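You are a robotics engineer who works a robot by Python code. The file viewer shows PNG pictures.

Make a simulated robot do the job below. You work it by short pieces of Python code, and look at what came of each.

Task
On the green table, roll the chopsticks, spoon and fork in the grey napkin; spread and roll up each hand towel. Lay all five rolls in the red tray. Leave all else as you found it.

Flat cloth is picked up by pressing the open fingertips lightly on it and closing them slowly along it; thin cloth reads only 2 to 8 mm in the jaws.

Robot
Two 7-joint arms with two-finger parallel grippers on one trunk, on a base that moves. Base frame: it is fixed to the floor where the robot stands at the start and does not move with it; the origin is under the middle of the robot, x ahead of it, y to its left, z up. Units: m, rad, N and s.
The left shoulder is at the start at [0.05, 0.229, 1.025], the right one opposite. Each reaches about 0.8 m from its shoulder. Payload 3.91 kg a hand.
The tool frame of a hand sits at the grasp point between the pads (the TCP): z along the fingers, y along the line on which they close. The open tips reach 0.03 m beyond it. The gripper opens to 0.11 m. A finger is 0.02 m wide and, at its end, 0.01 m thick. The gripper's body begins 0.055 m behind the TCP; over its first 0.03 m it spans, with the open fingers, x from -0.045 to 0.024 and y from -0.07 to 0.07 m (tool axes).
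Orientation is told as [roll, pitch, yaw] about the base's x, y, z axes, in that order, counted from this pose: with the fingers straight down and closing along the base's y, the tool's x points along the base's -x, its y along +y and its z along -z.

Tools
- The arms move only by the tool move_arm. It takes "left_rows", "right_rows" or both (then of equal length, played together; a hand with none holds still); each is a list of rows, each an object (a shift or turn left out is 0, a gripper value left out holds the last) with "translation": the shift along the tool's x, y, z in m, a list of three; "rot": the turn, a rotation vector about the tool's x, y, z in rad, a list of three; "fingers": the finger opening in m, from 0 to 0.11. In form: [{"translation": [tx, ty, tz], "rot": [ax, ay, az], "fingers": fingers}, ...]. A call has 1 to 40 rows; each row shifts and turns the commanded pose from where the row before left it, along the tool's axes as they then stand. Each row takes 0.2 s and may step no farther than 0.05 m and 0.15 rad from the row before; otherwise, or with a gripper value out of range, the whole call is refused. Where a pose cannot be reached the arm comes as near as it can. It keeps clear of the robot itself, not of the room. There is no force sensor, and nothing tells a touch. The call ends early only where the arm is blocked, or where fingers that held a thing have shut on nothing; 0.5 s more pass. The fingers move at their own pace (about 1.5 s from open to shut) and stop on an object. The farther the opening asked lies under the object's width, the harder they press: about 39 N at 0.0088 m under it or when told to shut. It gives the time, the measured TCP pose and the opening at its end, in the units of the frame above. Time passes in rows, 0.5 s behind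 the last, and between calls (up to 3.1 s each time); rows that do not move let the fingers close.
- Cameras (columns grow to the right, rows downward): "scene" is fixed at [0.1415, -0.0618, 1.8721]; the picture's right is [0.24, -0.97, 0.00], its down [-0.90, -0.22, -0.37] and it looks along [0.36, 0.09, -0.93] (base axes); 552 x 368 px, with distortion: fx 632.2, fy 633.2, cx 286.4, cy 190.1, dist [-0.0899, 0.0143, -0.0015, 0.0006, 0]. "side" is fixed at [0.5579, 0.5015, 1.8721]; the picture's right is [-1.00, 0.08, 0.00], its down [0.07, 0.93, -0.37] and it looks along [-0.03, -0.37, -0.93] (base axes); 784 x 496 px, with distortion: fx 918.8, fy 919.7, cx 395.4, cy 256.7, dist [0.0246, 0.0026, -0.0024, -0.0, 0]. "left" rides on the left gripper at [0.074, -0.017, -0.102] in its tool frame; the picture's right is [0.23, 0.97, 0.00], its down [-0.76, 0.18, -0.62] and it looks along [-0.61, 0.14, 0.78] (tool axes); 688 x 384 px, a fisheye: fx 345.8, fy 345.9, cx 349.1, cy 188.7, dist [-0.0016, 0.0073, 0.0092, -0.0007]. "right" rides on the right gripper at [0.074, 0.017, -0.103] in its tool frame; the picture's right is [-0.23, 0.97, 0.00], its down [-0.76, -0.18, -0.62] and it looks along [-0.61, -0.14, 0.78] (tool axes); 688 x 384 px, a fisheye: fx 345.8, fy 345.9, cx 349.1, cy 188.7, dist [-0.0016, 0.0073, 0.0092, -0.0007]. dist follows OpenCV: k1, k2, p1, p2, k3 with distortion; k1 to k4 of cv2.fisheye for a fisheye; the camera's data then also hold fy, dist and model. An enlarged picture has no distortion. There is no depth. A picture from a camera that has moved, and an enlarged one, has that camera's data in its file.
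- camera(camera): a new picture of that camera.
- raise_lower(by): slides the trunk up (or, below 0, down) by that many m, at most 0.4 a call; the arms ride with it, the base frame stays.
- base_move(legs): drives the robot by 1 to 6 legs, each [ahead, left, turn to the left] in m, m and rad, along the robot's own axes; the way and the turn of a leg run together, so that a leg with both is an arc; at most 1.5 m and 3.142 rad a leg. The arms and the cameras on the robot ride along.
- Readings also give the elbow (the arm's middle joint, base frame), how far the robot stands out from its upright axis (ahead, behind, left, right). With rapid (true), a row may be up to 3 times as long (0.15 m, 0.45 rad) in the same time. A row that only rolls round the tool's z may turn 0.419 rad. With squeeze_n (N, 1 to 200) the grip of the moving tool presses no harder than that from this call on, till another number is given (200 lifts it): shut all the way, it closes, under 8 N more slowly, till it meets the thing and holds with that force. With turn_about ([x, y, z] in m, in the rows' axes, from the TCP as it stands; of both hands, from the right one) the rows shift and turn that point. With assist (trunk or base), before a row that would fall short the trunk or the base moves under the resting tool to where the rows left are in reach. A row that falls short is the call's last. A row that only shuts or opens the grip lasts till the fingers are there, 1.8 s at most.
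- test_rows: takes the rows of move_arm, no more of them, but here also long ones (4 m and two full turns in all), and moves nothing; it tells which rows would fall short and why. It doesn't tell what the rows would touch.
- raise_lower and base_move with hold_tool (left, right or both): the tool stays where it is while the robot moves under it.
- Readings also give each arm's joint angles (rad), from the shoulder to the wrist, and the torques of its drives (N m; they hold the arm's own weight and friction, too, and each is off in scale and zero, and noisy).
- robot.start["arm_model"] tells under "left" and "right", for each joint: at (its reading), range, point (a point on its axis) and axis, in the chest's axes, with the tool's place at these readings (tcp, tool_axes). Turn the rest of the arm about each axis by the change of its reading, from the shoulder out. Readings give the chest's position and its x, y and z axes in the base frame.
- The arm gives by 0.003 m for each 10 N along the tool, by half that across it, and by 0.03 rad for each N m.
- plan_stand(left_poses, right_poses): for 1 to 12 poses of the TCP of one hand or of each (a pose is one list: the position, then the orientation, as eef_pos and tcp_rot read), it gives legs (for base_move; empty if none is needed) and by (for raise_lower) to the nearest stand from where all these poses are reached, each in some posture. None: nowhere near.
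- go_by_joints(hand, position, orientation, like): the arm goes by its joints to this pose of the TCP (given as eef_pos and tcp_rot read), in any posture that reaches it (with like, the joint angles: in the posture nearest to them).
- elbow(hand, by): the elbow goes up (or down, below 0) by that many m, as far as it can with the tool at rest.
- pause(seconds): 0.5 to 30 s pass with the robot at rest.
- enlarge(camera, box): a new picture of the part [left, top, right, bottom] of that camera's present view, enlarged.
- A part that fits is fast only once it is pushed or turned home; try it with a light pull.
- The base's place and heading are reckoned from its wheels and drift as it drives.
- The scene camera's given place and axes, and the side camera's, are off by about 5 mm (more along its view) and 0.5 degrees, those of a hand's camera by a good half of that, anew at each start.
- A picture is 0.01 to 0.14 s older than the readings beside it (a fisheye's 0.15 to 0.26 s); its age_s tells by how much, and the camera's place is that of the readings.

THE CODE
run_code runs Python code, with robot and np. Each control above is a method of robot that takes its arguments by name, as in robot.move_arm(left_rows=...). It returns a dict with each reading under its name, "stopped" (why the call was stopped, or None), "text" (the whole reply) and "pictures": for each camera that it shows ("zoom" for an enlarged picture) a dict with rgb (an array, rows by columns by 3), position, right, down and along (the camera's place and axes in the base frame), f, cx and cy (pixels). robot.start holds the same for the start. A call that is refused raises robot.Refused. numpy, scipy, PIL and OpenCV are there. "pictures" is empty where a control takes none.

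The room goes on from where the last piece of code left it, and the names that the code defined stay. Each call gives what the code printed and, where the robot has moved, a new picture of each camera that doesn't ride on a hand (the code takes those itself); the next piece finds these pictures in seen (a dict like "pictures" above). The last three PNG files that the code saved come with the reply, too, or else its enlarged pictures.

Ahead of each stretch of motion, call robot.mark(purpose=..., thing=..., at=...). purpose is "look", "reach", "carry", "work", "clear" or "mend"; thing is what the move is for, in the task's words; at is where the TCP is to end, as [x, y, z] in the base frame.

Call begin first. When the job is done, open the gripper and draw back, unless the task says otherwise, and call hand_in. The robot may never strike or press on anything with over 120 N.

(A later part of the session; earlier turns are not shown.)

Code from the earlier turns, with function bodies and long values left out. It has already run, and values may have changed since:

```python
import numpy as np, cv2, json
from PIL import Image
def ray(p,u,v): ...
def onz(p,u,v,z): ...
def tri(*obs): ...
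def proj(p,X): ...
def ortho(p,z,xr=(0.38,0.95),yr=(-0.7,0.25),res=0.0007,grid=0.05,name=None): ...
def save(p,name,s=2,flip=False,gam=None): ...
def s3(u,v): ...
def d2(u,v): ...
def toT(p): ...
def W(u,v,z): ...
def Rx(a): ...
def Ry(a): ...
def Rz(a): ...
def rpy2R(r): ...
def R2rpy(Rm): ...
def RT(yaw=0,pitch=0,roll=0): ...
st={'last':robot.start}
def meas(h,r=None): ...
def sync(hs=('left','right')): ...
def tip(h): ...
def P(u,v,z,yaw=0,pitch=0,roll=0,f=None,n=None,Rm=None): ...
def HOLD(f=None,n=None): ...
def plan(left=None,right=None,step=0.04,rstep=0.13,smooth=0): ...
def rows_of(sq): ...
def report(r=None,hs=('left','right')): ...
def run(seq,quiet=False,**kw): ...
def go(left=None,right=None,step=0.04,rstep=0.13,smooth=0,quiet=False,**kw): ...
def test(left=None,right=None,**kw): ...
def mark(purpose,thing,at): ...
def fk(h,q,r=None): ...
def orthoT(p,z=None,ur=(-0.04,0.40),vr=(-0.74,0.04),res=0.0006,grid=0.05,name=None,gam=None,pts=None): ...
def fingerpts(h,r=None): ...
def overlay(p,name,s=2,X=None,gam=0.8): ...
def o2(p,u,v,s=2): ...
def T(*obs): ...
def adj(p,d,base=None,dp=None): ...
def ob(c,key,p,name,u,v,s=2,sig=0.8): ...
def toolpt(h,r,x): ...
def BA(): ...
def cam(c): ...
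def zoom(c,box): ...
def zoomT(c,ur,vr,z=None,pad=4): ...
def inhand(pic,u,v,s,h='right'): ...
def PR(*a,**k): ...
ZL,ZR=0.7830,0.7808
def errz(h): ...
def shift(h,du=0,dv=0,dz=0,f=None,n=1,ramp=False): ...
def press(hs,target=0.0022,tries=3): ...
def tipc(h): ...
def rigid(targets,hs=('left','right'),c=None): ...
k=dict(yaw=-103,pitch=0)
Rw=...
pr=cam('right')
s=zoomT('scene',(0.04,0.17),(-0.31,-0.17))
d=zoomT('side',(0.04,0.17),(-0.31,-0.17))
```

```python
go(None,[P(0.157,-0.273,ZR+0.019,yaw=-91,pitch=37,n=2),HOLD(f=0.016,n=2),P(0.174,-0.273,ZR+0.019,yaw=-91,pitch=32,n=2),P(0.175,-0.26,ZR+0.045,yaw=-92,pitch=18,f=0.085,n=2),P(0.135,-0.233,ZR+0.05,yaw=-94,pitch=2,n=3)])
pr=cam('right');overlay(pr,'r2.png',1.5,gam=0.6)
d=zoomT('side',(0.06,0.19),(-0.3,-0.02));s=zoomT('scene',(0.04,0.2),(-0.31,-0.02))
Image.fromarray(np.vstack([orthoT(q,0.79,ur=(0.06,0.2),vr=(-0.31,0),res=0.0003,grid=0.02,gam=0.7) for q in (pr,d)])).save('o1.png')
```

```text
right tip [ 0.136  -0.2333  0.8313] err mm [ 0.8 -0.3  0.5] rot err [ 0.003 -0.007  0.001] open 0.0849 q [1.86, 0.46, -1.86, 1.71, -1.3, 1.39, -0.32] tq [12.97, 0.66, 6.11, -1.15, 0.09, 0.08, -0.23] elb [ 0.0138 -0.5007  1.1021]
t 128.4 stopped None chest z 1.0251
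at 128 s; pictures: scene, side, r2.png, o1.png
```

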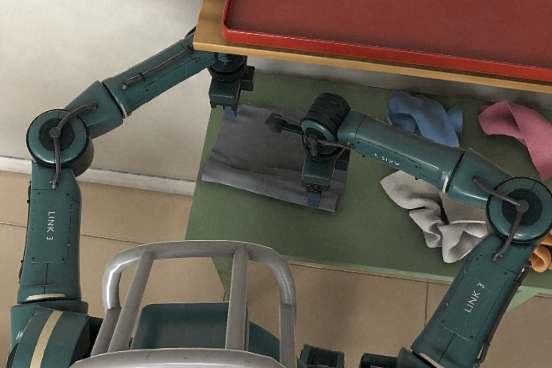

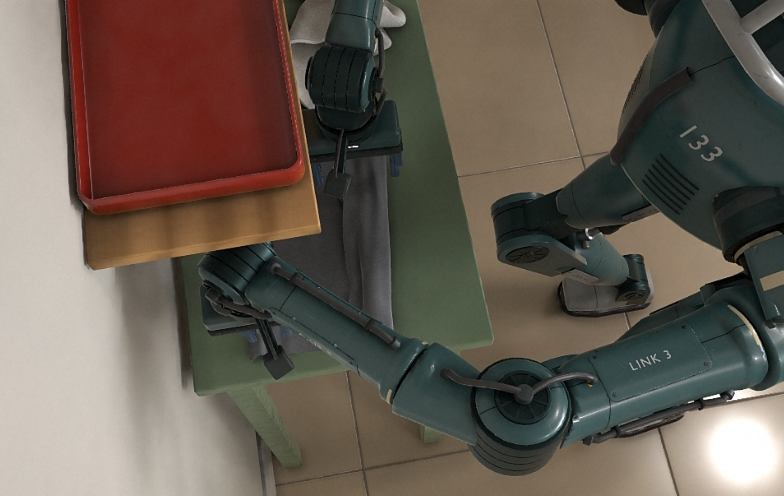

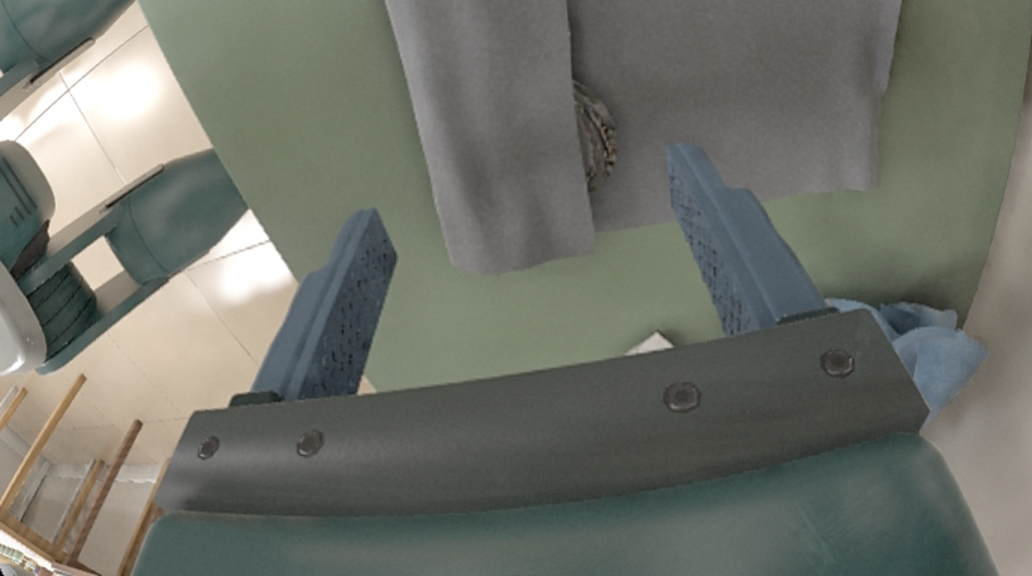

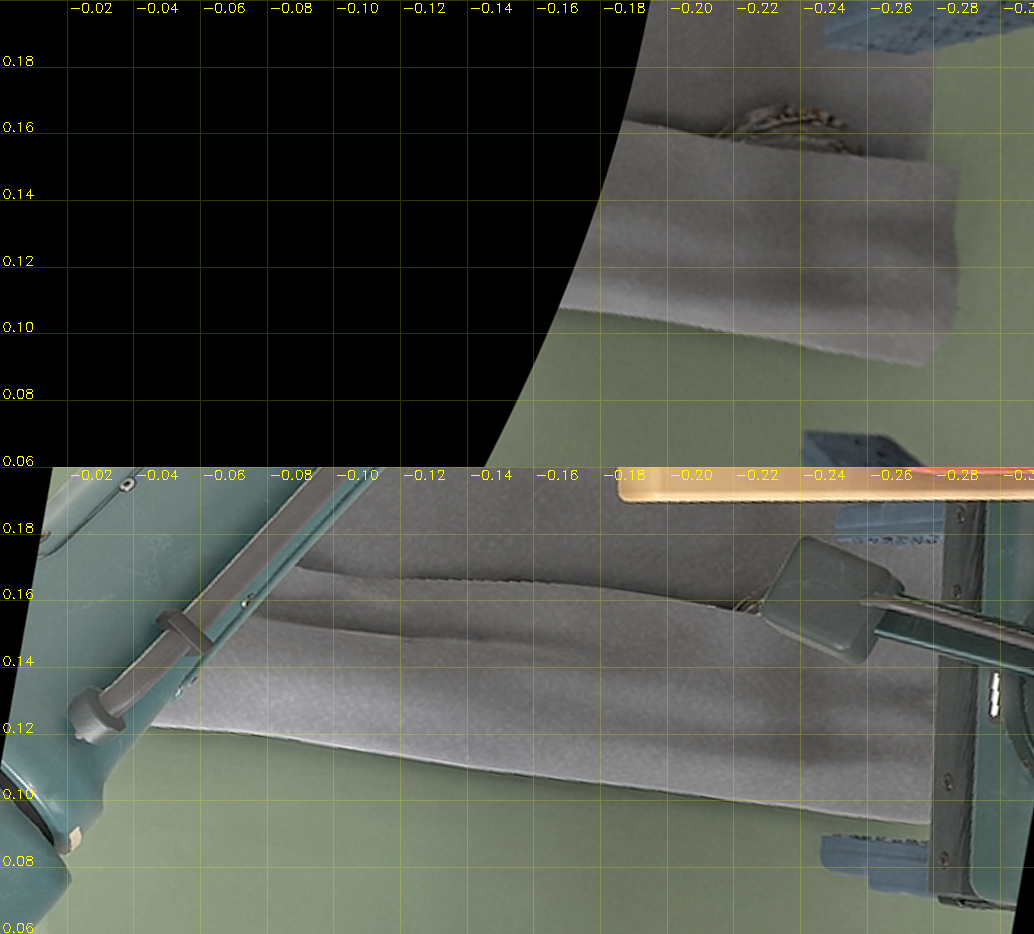

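```python
k=dict(yaw=-96,pitch=0)
go(None,[P(0.133,-0.234,ZR+0.02,n=2,**k),P(0.133,-0.234,ZR+0.004,n=2,**k),PR(0.1255,-0.234,ZR+0.004,f=0.047,n=5,**k),HOLD(n=1)],squeeze_n=10)
overlay(cam('right'),'r.png',1.5,gam=0.6)
go(None,[P(0.1255,-0.234,ZR+0.008,f=0.062,n=2,**k),P(0.135,-0.238,ZR+0.05,n=2,**k),P(0.185,-0.25,ZR+0.05,yaw=-90,f=0.03,n=2),P(0.255,-0.255,ZR+0.03,yaw=-90,n=2)])
pr=cam('right');overlay(pr,'r2.png',1.5,gam=0.6)
d=zoomT('side',(0.06,0.19),(-0.3,-0.02));s=zoomT('scene',(0.04,0.2),(-0.31,-0.02))
Image.fromarray(np.vstack([orthoT(q,0.79,ur=(0.06,0.2),vr=(-0.31,0),res=0.0003,grid=0.02,gam=0.7) for q in (s,d)])).save('o1.png')
```

```text
right tip [ 0.127  -0.2342  0.7849] err mm [ 1.4 -0.2  0.1] rot err [-0.001 -0.005  0.001] open 0.0617 q [1.81, 0.46, -1.94, 1.78, -1.41, 1.28, -0.21] tq [13.12, 1.1, 5.55, -0.25, -0.15, -0.02, -0.29] elb [ 0.0176 -0.5019  1.0871]
t 130.8 stopped None chest z 1.0255
right tip [ 0.2562 -0.2559  0.8109] err mm [ 1.3 -1.   0.1] rot err [0.003 0.002 0.001] open 0.0409 q [1.75, 0.3, -1.88, 1.15, -1.31, 1.41, -0.77] tq [16.76, 0.11, 6.05, -1.32, 0.04, 0.02, -0.27] elb [ 0.0349 -0.4564  1.0732]
t 133.5 stopped None chest z 1.0254
at 134 s; pictures: scene, side, r.png, r2.png, o1.png
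```

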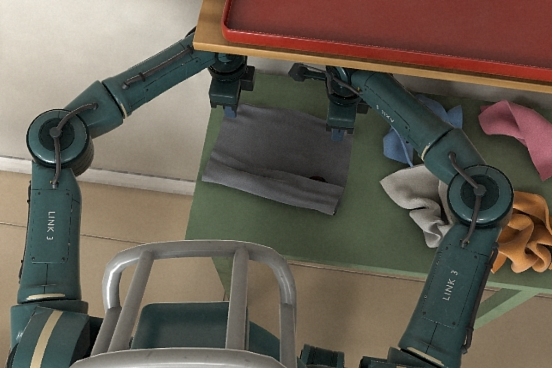

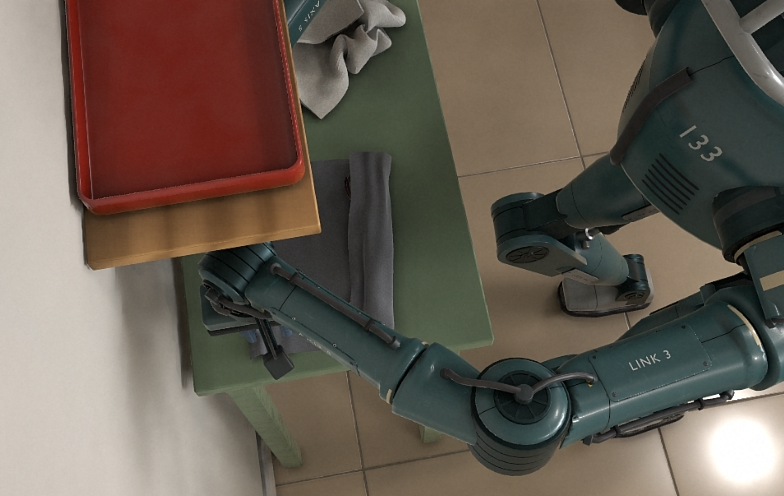

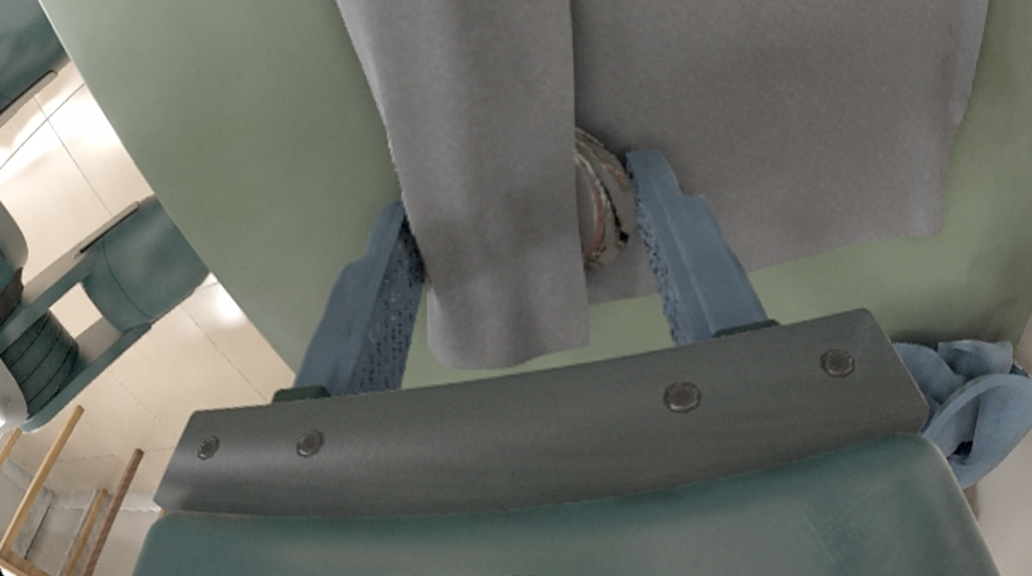

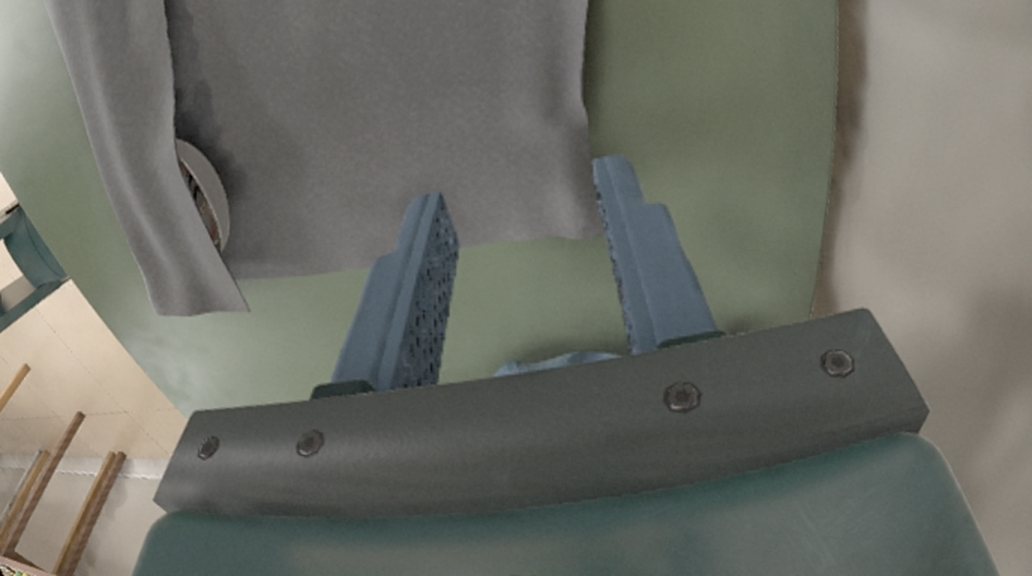

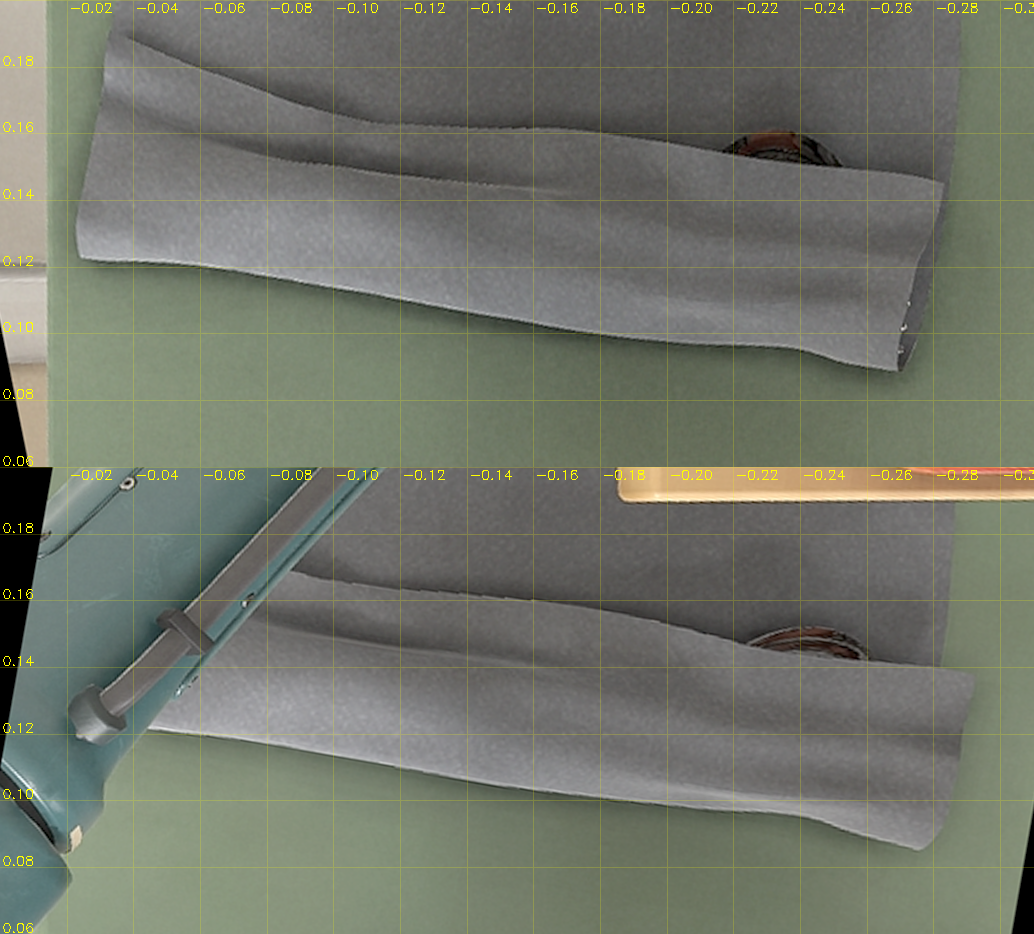

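```python
pl=cam('left');pr=cam('right')
s=zoomT('scene',(0.2,0.32),(-0.31,-0.02));overlay(s,'z2.png',2,gam=0.6)
Image.fromarray(np.hstack([orthoT(pl,ZL,ur=(0.18,0.33),vr=(-0.16,0),res=0.0003,grid=0.02,gam=0.6),orthoT(pr,ZR,ur=(0.18,0.33),vr=(-0.34,-0.18),res=0.0003,grid=0.02,gam=0.6)])).save('o1.png')
overlay(zoom('left',[250,40,480,240]),'l.png',1.3,gam=0.6)
```

```text
at 134 s; pictures: z2.png, o1.png, l.png
```

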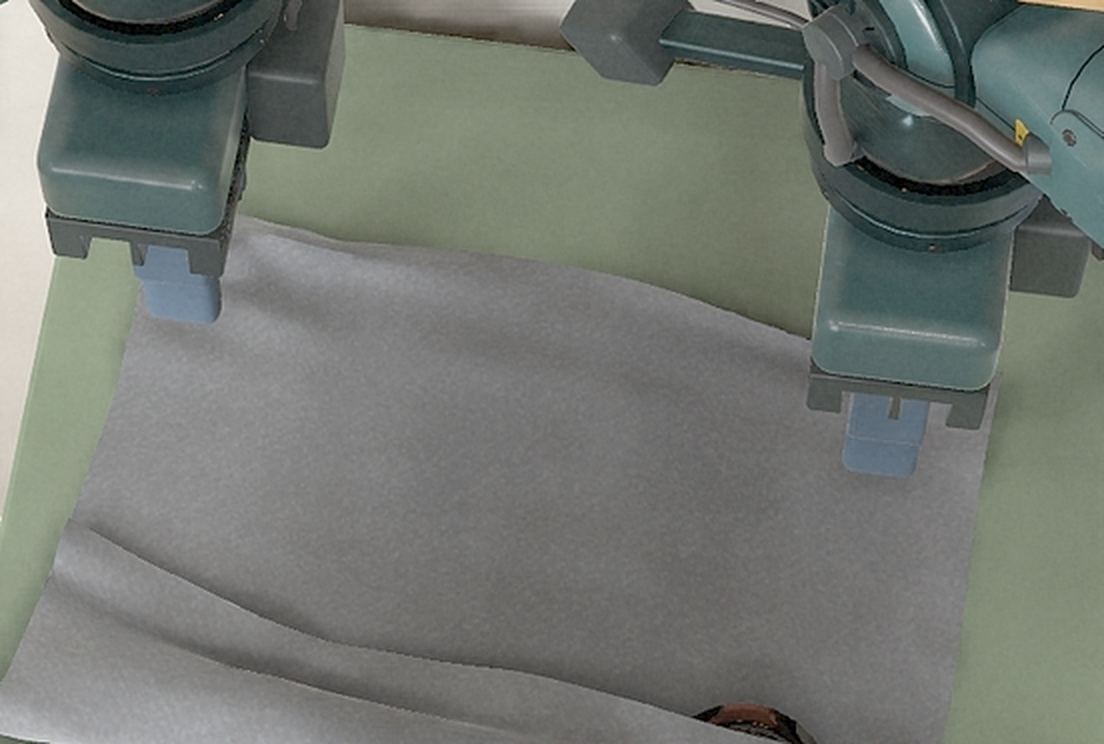

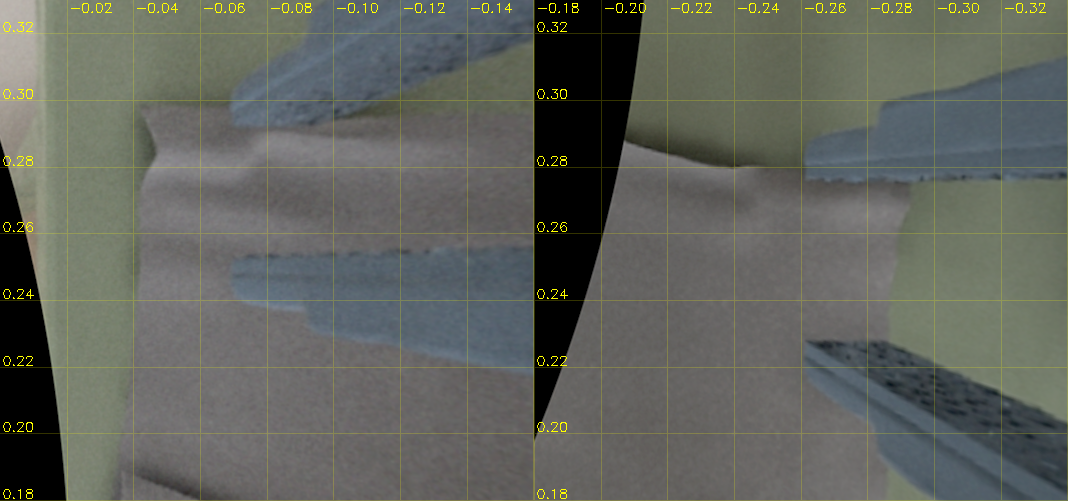

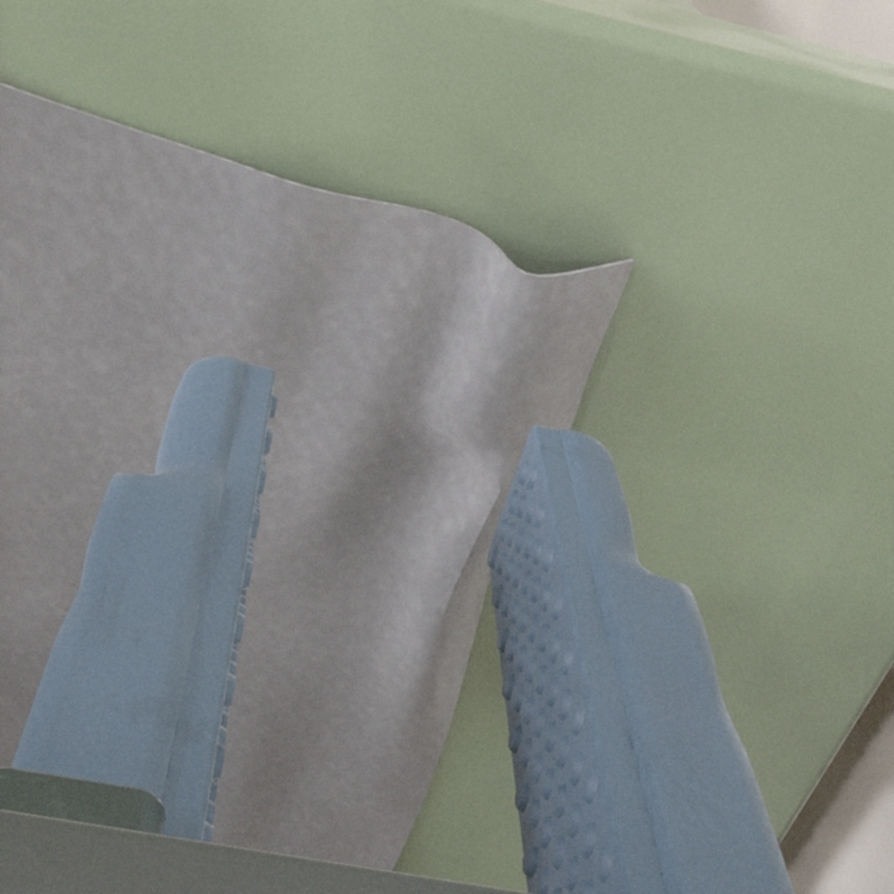

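```python
vl,vr_=-0.072,-0.256
mark('reach','grey napkin',P(0.2825,vl,ZL,yaw=-90))
go([P(0.283,vl,ZL+0.012,yaw=-90,pitch=0.1,f=0.03,n=2),P(0.283,vl,ZL-0.0014,yaw=-90,pitch=0.1,n=2)],[P(0.2645,vr_,ZR+0.012,yaw=-90,pitch=0.3,f=0.027,n=2),P(0.2645,vr_,ZR-0.0022,yaw=-90,pitch=0.3,n=2)],squeeze_n=25)
mark('work','grey napkin',P(0.08,vl,ZL+0.02,yaw=-90))
go([shift('left',du=-0.008,f=0,n=2),HOLD(n=2)],[shift('right',du=-0.008,f=0,n=2),HOLD(n=2)])
if min(st['last']['left_opening'],st['last']['right_opening'])>0.001:
    Lw=[P(0.26,vl,ZL+0.03,yaw=-90,pitch=-5,n=2),P(0.215,vl+0.002,ZL+0.06,yaw=-90,pitch=-14,n=3),P(0.155,vl+0.004,ZL+0.085,yaw=-90,pitch=-22,n=3),P(0.105,vl+0.006,ZL+0.068,yaw=-90,pitch=-27,n=2),P(0.08,vl+0.008,ZL+0.025,yaw=-90,pitch=-28,n=3)]
    Rw=[P(0.242,vr_,ZR+0.03,yaw=-90,pitch=-5,n=2),P(0.20,vr_+0.003,ZR+0.063,yaw=-90,pitch=-14,n=3),P(0.145,vr_+0.005,ZR+0.088,yaw=-90,pitch=-22,n=3),P(0.102,vr_+0.007,ZR+0.072,yaw=-90,pitch=-27,n=2),P(0.081,vr_+0.008,ZR+0.034,yaw=-90,pitch=-28,n=3)]
    go(Lw[:3],Rw[:3],smooth=1)
overlay(cam('left'),'l.png',1.5,gam=0.6);overlay(cam('right'),'r.png',1.5,gam=0.6)
overlay(zoomT('scene',(0.05,0.23),(-0.31,-0.01)),'z2.png',2,gam=0.6)
```

```text
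left tip [ 0.2827 -0.0719  0.7837] err mm [-0.2  0.2  2.1] rot err [-0.005  0.002 -0.002] open 0.03 q [1.61, 0.17, -1.76, 0.9, 1.73, -1.45, -0.86] tq [16.5, -0.72, 4.32, -1.11, -0.02, -0.01, -0.05] elb [0.0468 0.1103 1.0351]
right tip [ 0.2655 -0.256   0.7811] err mm [ 0.9 -0.   2.5] rot err [ 0.004 -0.006 -0.001] open 0.0258 q [1.69, 0.28, -1.89, 1.09, -1.33, 1.37, -0.8] tq [14.16, 0.9, 3.75, -0.28, 0.13, 0.1, -0.21] elb [ 0.0397 -0.4477  1.055 ]
t 135.2 stopped None chest z 1.0256
left tip [ 0.2747 -0.0723  0.7837] err mm [-0.3 -0.2  2.1] rot err [-0.003 -0.    -0.004] open 0.0017 q [1.64, 0.2, -1.8, 0.97, 1.75, -1.43, -0.82] tq [15.29, 0.93, 4.29, -1.56, -0.27, 0.04, -0.07] elb [0.0452 0.1172 1.0409]
right tip [ 0.2578 -0.2564  0.7808] err mm [ 1.2 -0.4  2.2] rot err [ 0.002 -0.003 -0.   ] open 0.0017 q [1.7, 0.29, -1.89, 1.13, -1.33, 1.37, -0.78] tq [14.18, 0.01, 4.81, -0.55, -0.09, 0.0, -0.23] elb [ 0.0383 -0.4536  1.057 ]
t 136.6 stopped None chest z 1.0252
left tip [ 0.1555 -0.0674  0.8685] err mm [0.6 0.5 0.5] rot err [0.003 0.002 0.001] open 0.0019 q [1.92, 0.54, -1.8, 1.98, 1.44, -1.36, -0.12] tq [12.52, -0.42, 6.15, -1.84, -0.35, 0.02, -0.06] elb [-0.0019  0.22    1.1149]
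right tip [ 0.1455 -0.2516  0.8688] err mm [ 0.4 -0.7 -0. ] rot err [ 0.    -0.005  0.001] open 0.0021 q [2.03, 0.57, -1.92, 2.04, -1.66, 1.27, -0.1] tq [12.3, 0.94, 5.58, -1.35, -0.51, -0.16, -0.19] elb [-0.0166 -0.5338  1.139 ]
t 139.2 stopped None chest z 1.026
at 139 s; pictures: scene, side, l.png, r.png, z2.png
```

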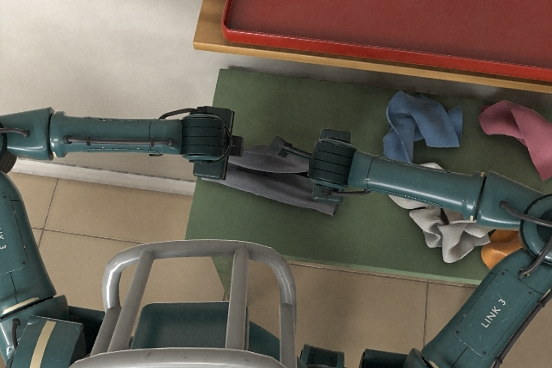

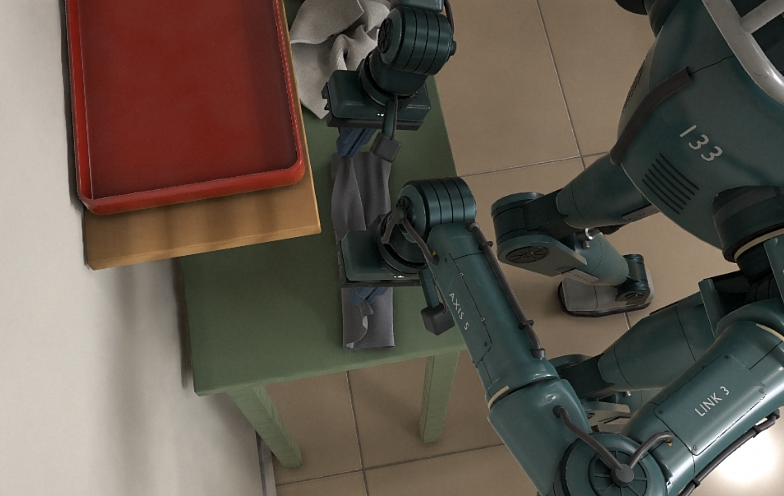

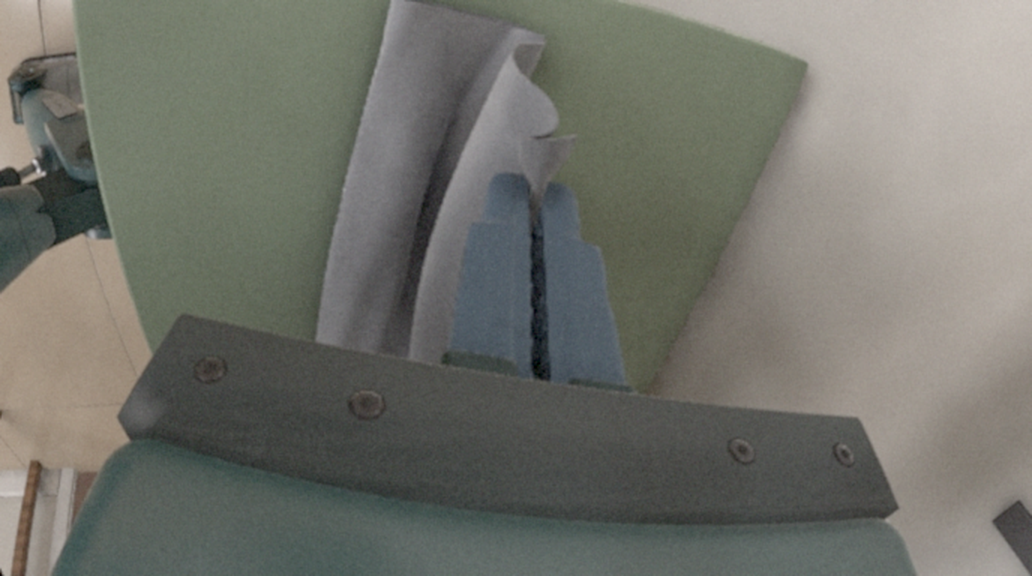

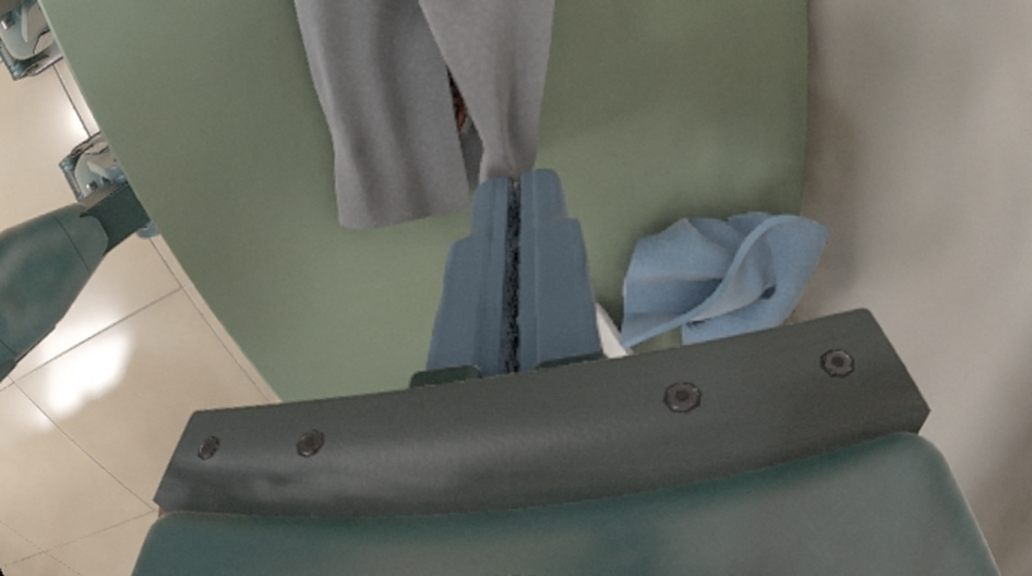

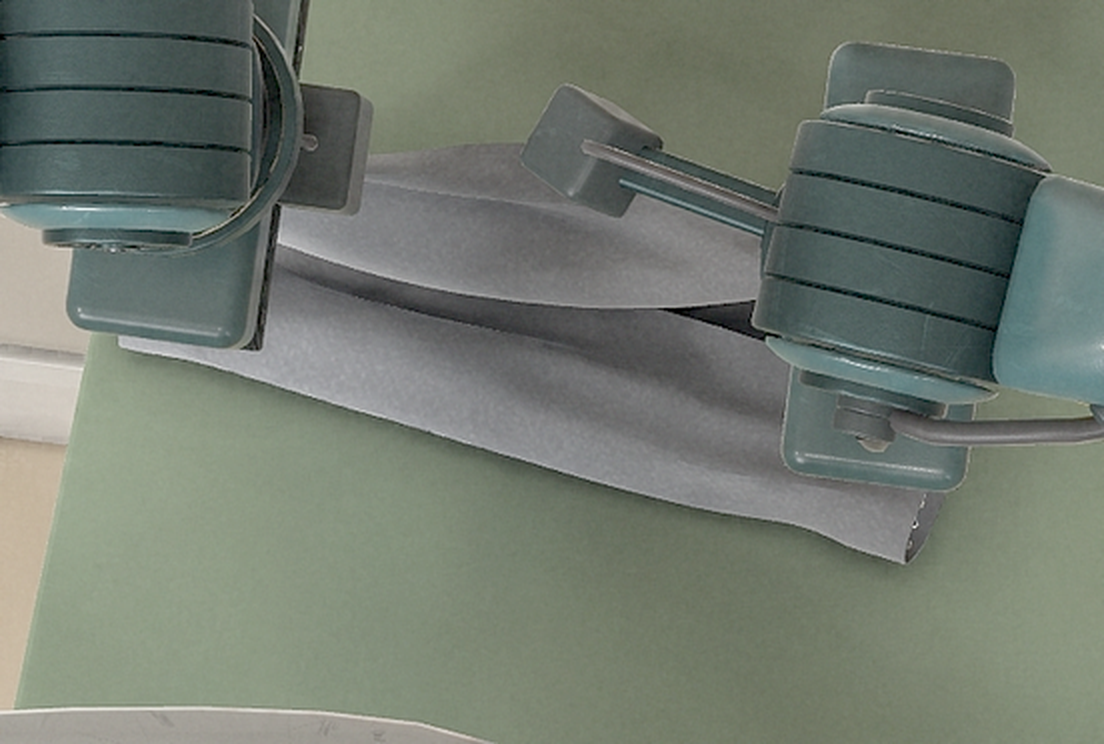

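```python
Lw=[P(0.108,vl+0.007,ZL+0.068,yaw=-90,pitch=-27,n=2),P(0.082,vl+0.009,ZL+0.035,yaw=-90,pitch=-28,n=2),P(0.072,vl+0.009,ZL+0.013,yaw=-90,pitch=-27,n=2)]
Rw=[P(0.100,vr_+0.005,ZR+0.072,yaw=-90,pitch=-27,n=2),P(0.076,vr_+0.006,ZR+0.042,yaw=-90,pitch=-28,n=2),P(0.068,vr_+0.006,ZR+0.018,yaw=-90,pitch=-27,n=2)]
go(Lw,Rw)
overlay(cam('left'),'l.png',1.5,gam=0.6)
overlay(zoomT('side',(0.04,0.19),(-0.3,-0.01)),'z1.png',1.5,gam=0.6)
overlay(zoomT('scene',(0.03,0.21),(-0.31,-0.01)),'z2.png',2,gam=0.6)
```

```text
left tip [ 0.072  -0.0626  0.796 ] err mm [ 0.   0.4 -0. ] rot err [-0.002  0.001  0.003] open 0.0019 q [1.83, 0.54, -1.95, 2.34, 1.09, -1.36, 0.32] tq [11.41, -0.52, 5.44, -0.63, -0.37, -0.2, -0.09] elb [0.0059 0.2204 1.089 ]
right tip [ 0.0685 -0.2501  0.7985] err mm [ 0.4 -0.1 -0.3] rot err [ 0.002 -0.004  0.001] open 0.0021 q [1.93, 0.53, -2.04, 2.37, -2.04, 1.28, 0.36] tq [9.83, -0.06, 4.94, -0.19, -0.39, 0.16, -0.31] elb [-6.0000e-04 -5.2420e-01  1.1149e+00]
t 141.0 stopped None chest z 1.0263
at 141 s; pictures: scene, side, l.png, z1.png, z2.png
```

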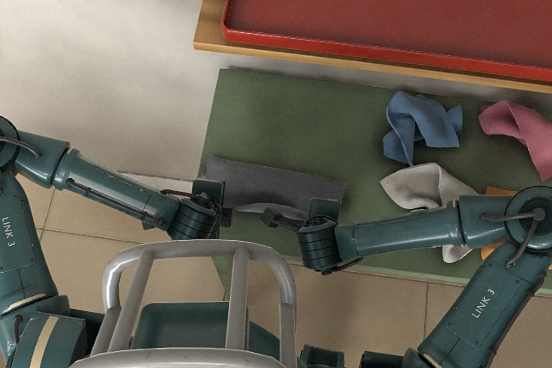

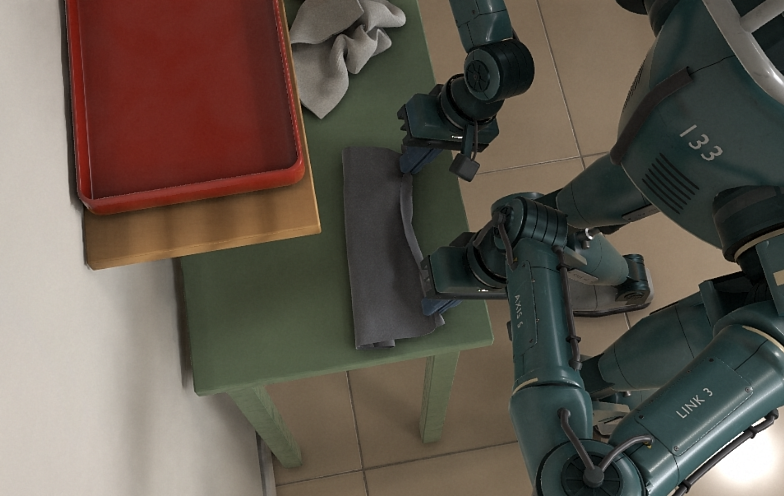

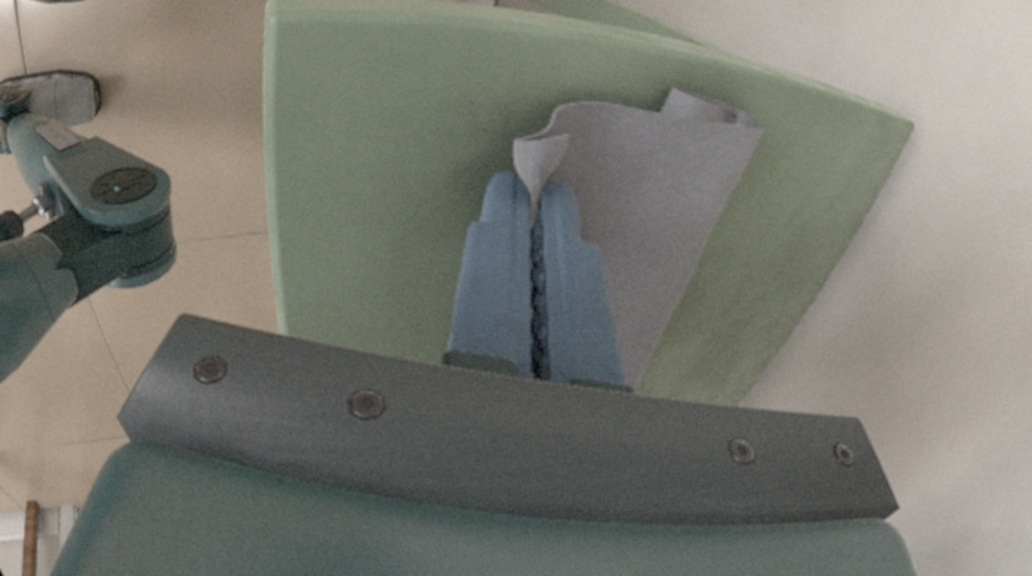

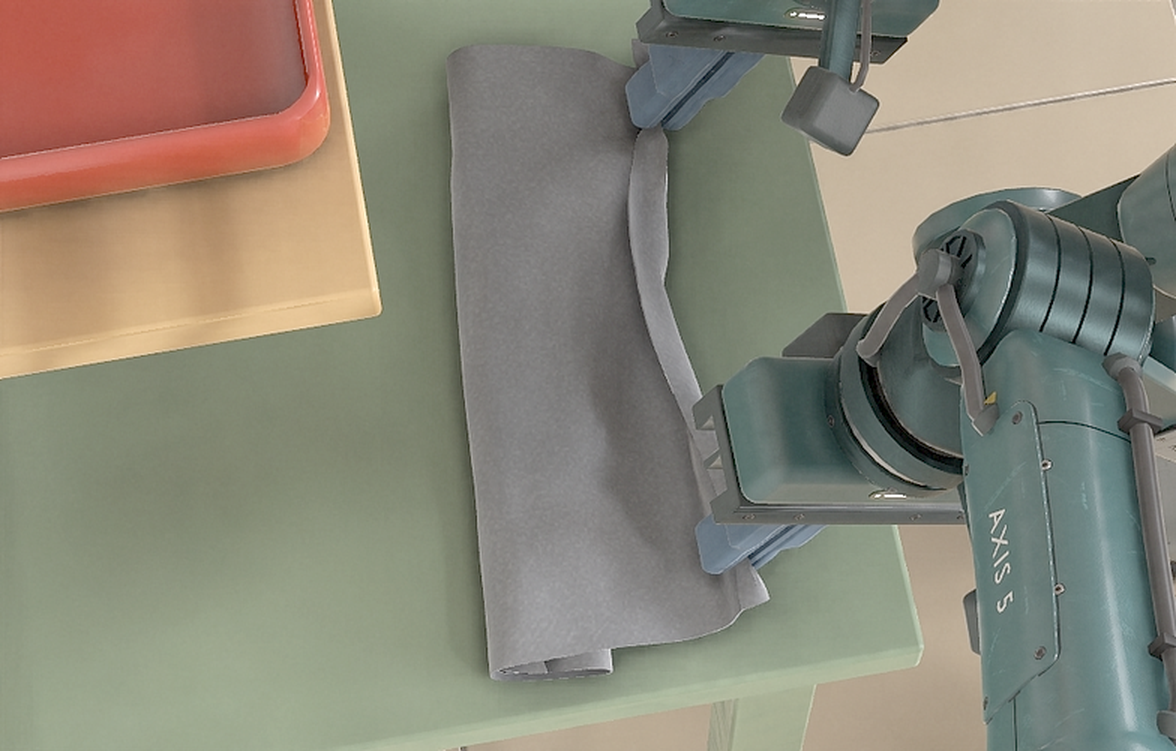

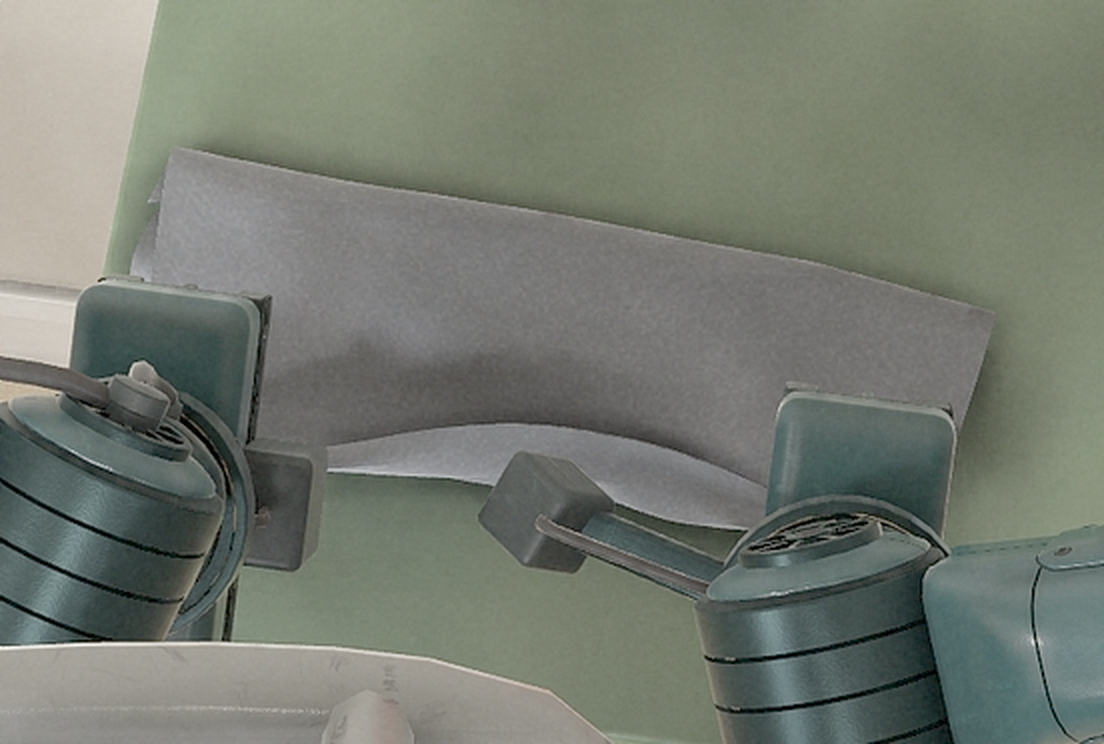

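```python
vl,vr_=-0.063,-0.250
Lw=[P(0.071,vl,ZL+0.010,yaw=-90,pitch=-18,f=0.024,n=2),P(0.071,vl+0.003,ZL+0.0055,yaw=-90,pitch=0,n=3),P(0.055,vl+0.006,ZL+0.004,yaw=-90,pitch=2,n=2),P(0.016,vl+0.006,ZL+0.0035,yaw=-90,pitch=3,n=4),P(0.02,vl,ZL+0.045,yaw=-90,pitch=0,f=0.06,n=2),P(0.12,-0.08,ZL+0.06,yaw=-94,roll=-9,f=0.085,n=3)]
Rw=[P(0.066,vr_,ZR+0.014,yaw=-90,pitch=-18,f=0.024,n=2),P(0.062,vr_-0.002,ZR+0.007,yaw=-90,pitch=0,n=3),P(0.05,vr_-0.005,ZR+0.004,yaw=-90,pitch=2,n=2),P(0.018,vr_-0.005,ZR+0.0035,yaw=-90,pitch=3,n=4),P(0.02,vr_,ZR+0.05,yaw=-90,pitch=0,f=0.06,n=2),P(0.11,-0.205,ZR+0.065,yaw=-94,roll=9,f=0.09,n=3)]
test(Lw,Rw)
go(Lw,Rw,squeeze_n=25)
pl=cam('left');pr=cam('right')
d=zoomT('side',(0.02,0.19),(-0.3,-0.01));s=zoomT('scene',(0.02,0.2),(-0.31,-0.01))
Image.fromarray(np.vstack([np.hstack([orthoT(q,0.79,ur=(0.0,0.2),vr=(-0.31,0),res=0.00045,grid=0.02,gam=0.7) for q in qq]) for qq in ((s,d),(pl,pr))])).save('o1.png')
```

```text
16 rows: every row is in reach
left tip [ 0.1211 -0.0793  0.8433] err mm [1.1 0.6 0.3] rot err [0.003 0.    0.002] open 0.0851 q [1.79, 0.58, -1.73, 1.83, 1.79, -1.34, -0.42] tq [13.76, -0.59, 6.27, -0.96, -0.09, 0.16, 0.01] elb [0.0018 0.2301 1.082 ]
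right tip [ 0.1108 -0.2056  0.8463] err mm [ 0.9 -0.6  0.5] rot err [-0.001  0.001  0.002] open 0.0902 q [1.89, 0.51, -1.83, 1.84, -1.27, 1.26, -0.25] tq [13.26, 1.62, 6.07, -0.8, -0.12, -0.19, -0.19] elb [ 0.0039 -0.5166  1.109 ]
t 144.7 stopped None chest z 1.0253
at 145 s; pictures: scene, side, o1.png
```

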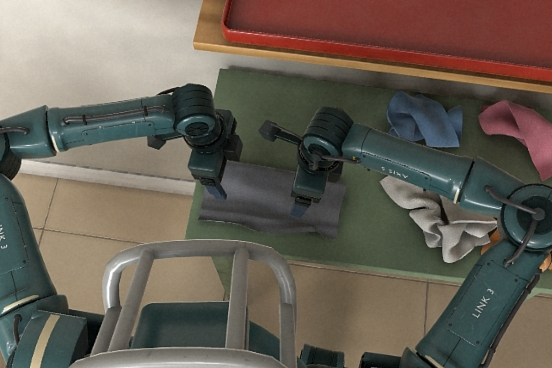

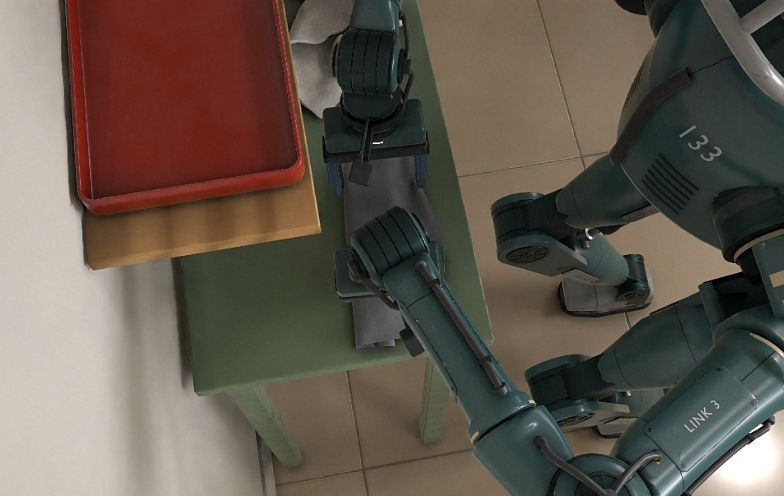

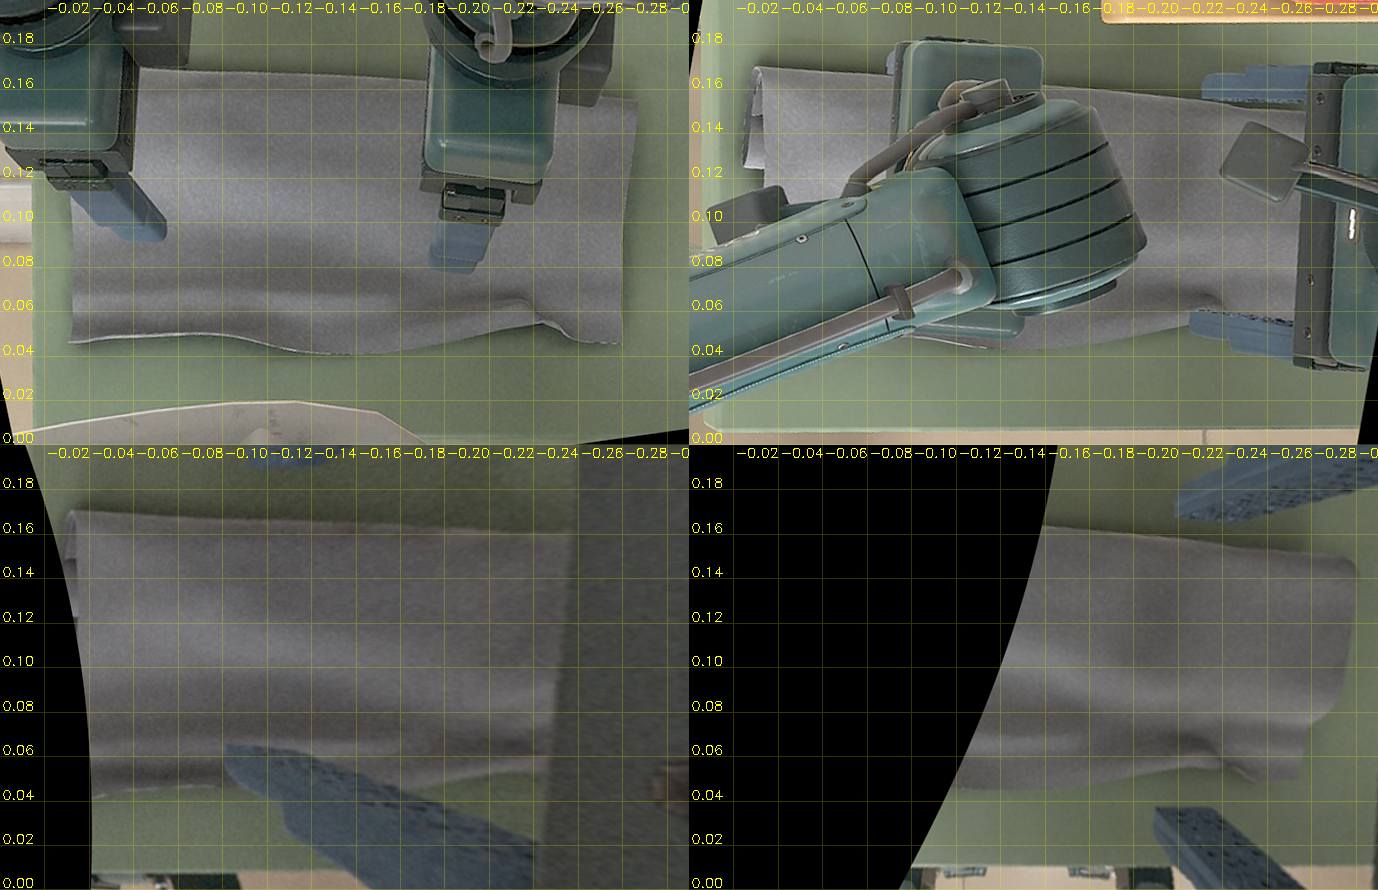

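```python
vl,vr_=-0.088,-0.190
kl=dict(yaw=-97,roll=-14);kr=dict(yaw=-97,roll=14)
Lw=[P(0.139,vl+0.008,ZL+0.035,f=0.072,n=2,**kl),P(0.1405,vl,ZL+0.0045,n=3,**kl),PR(0.143,vl,ZL+0.0045,f=0.028,n=4,**kl),HOLD(n=1)]
Rw=[P(0.126,vr_-0.008,ZR+0.04,f=0.082,n=2,**kr),P(0.1275,vr_,ZR+0.0045,n=3,**kr),PR(0.129,vr_,ZR+0.0045,f=0.034,n=4,**kr),HOLD(n=1)]
test(Lw,Rw)
mark('reach','grey napkin roll',Lw[1])
go(Lw,Rw,squeeze_n=25)
overlay(cam('left'),'l.png',1.5,gam=0.6);overlay(cam('right'),'r.png',1.5,gam=0.6)
overlay(zoomT('scene',(0.04,0.2),(-0.3,-0.01)),'z2.png',2,gam=0.6)
```

```text
10 rows: every row is in reach
left tip [ 0.1435 -0.0872  0.7875] err mm [ 0.6  0.8 -0. ] rot err [-0.     0.001  0.   ] open 0.0276 q [1.66, 0.58, -1.76, 1.75, 1.73, -1.19, -0.56] tq [14.12, -0.34, 6.41, -0.43, 0.02, 0.14, -0.01] elb [0.0069 0.2296 1.046 ]
right tip [ 0.1296 -0.1901  0.7855] err mm [ 0.5 -0.   0.2] rot err [-0.002 -0.004  0.002] open 0.034 q [1.75, 0.5, -1.87, 1.78, -1.38, 1.1, -0.24] tq [13.28, 1.41, 6.08, -0.03, 0.01, -0.2, -0.24] elb [ 0.0154 -0.5127  1.0689]
t 148.8 stopped None chest z 1.0254
at 149 s; pictures: scene, side, l.png, r.png, z2.png
```

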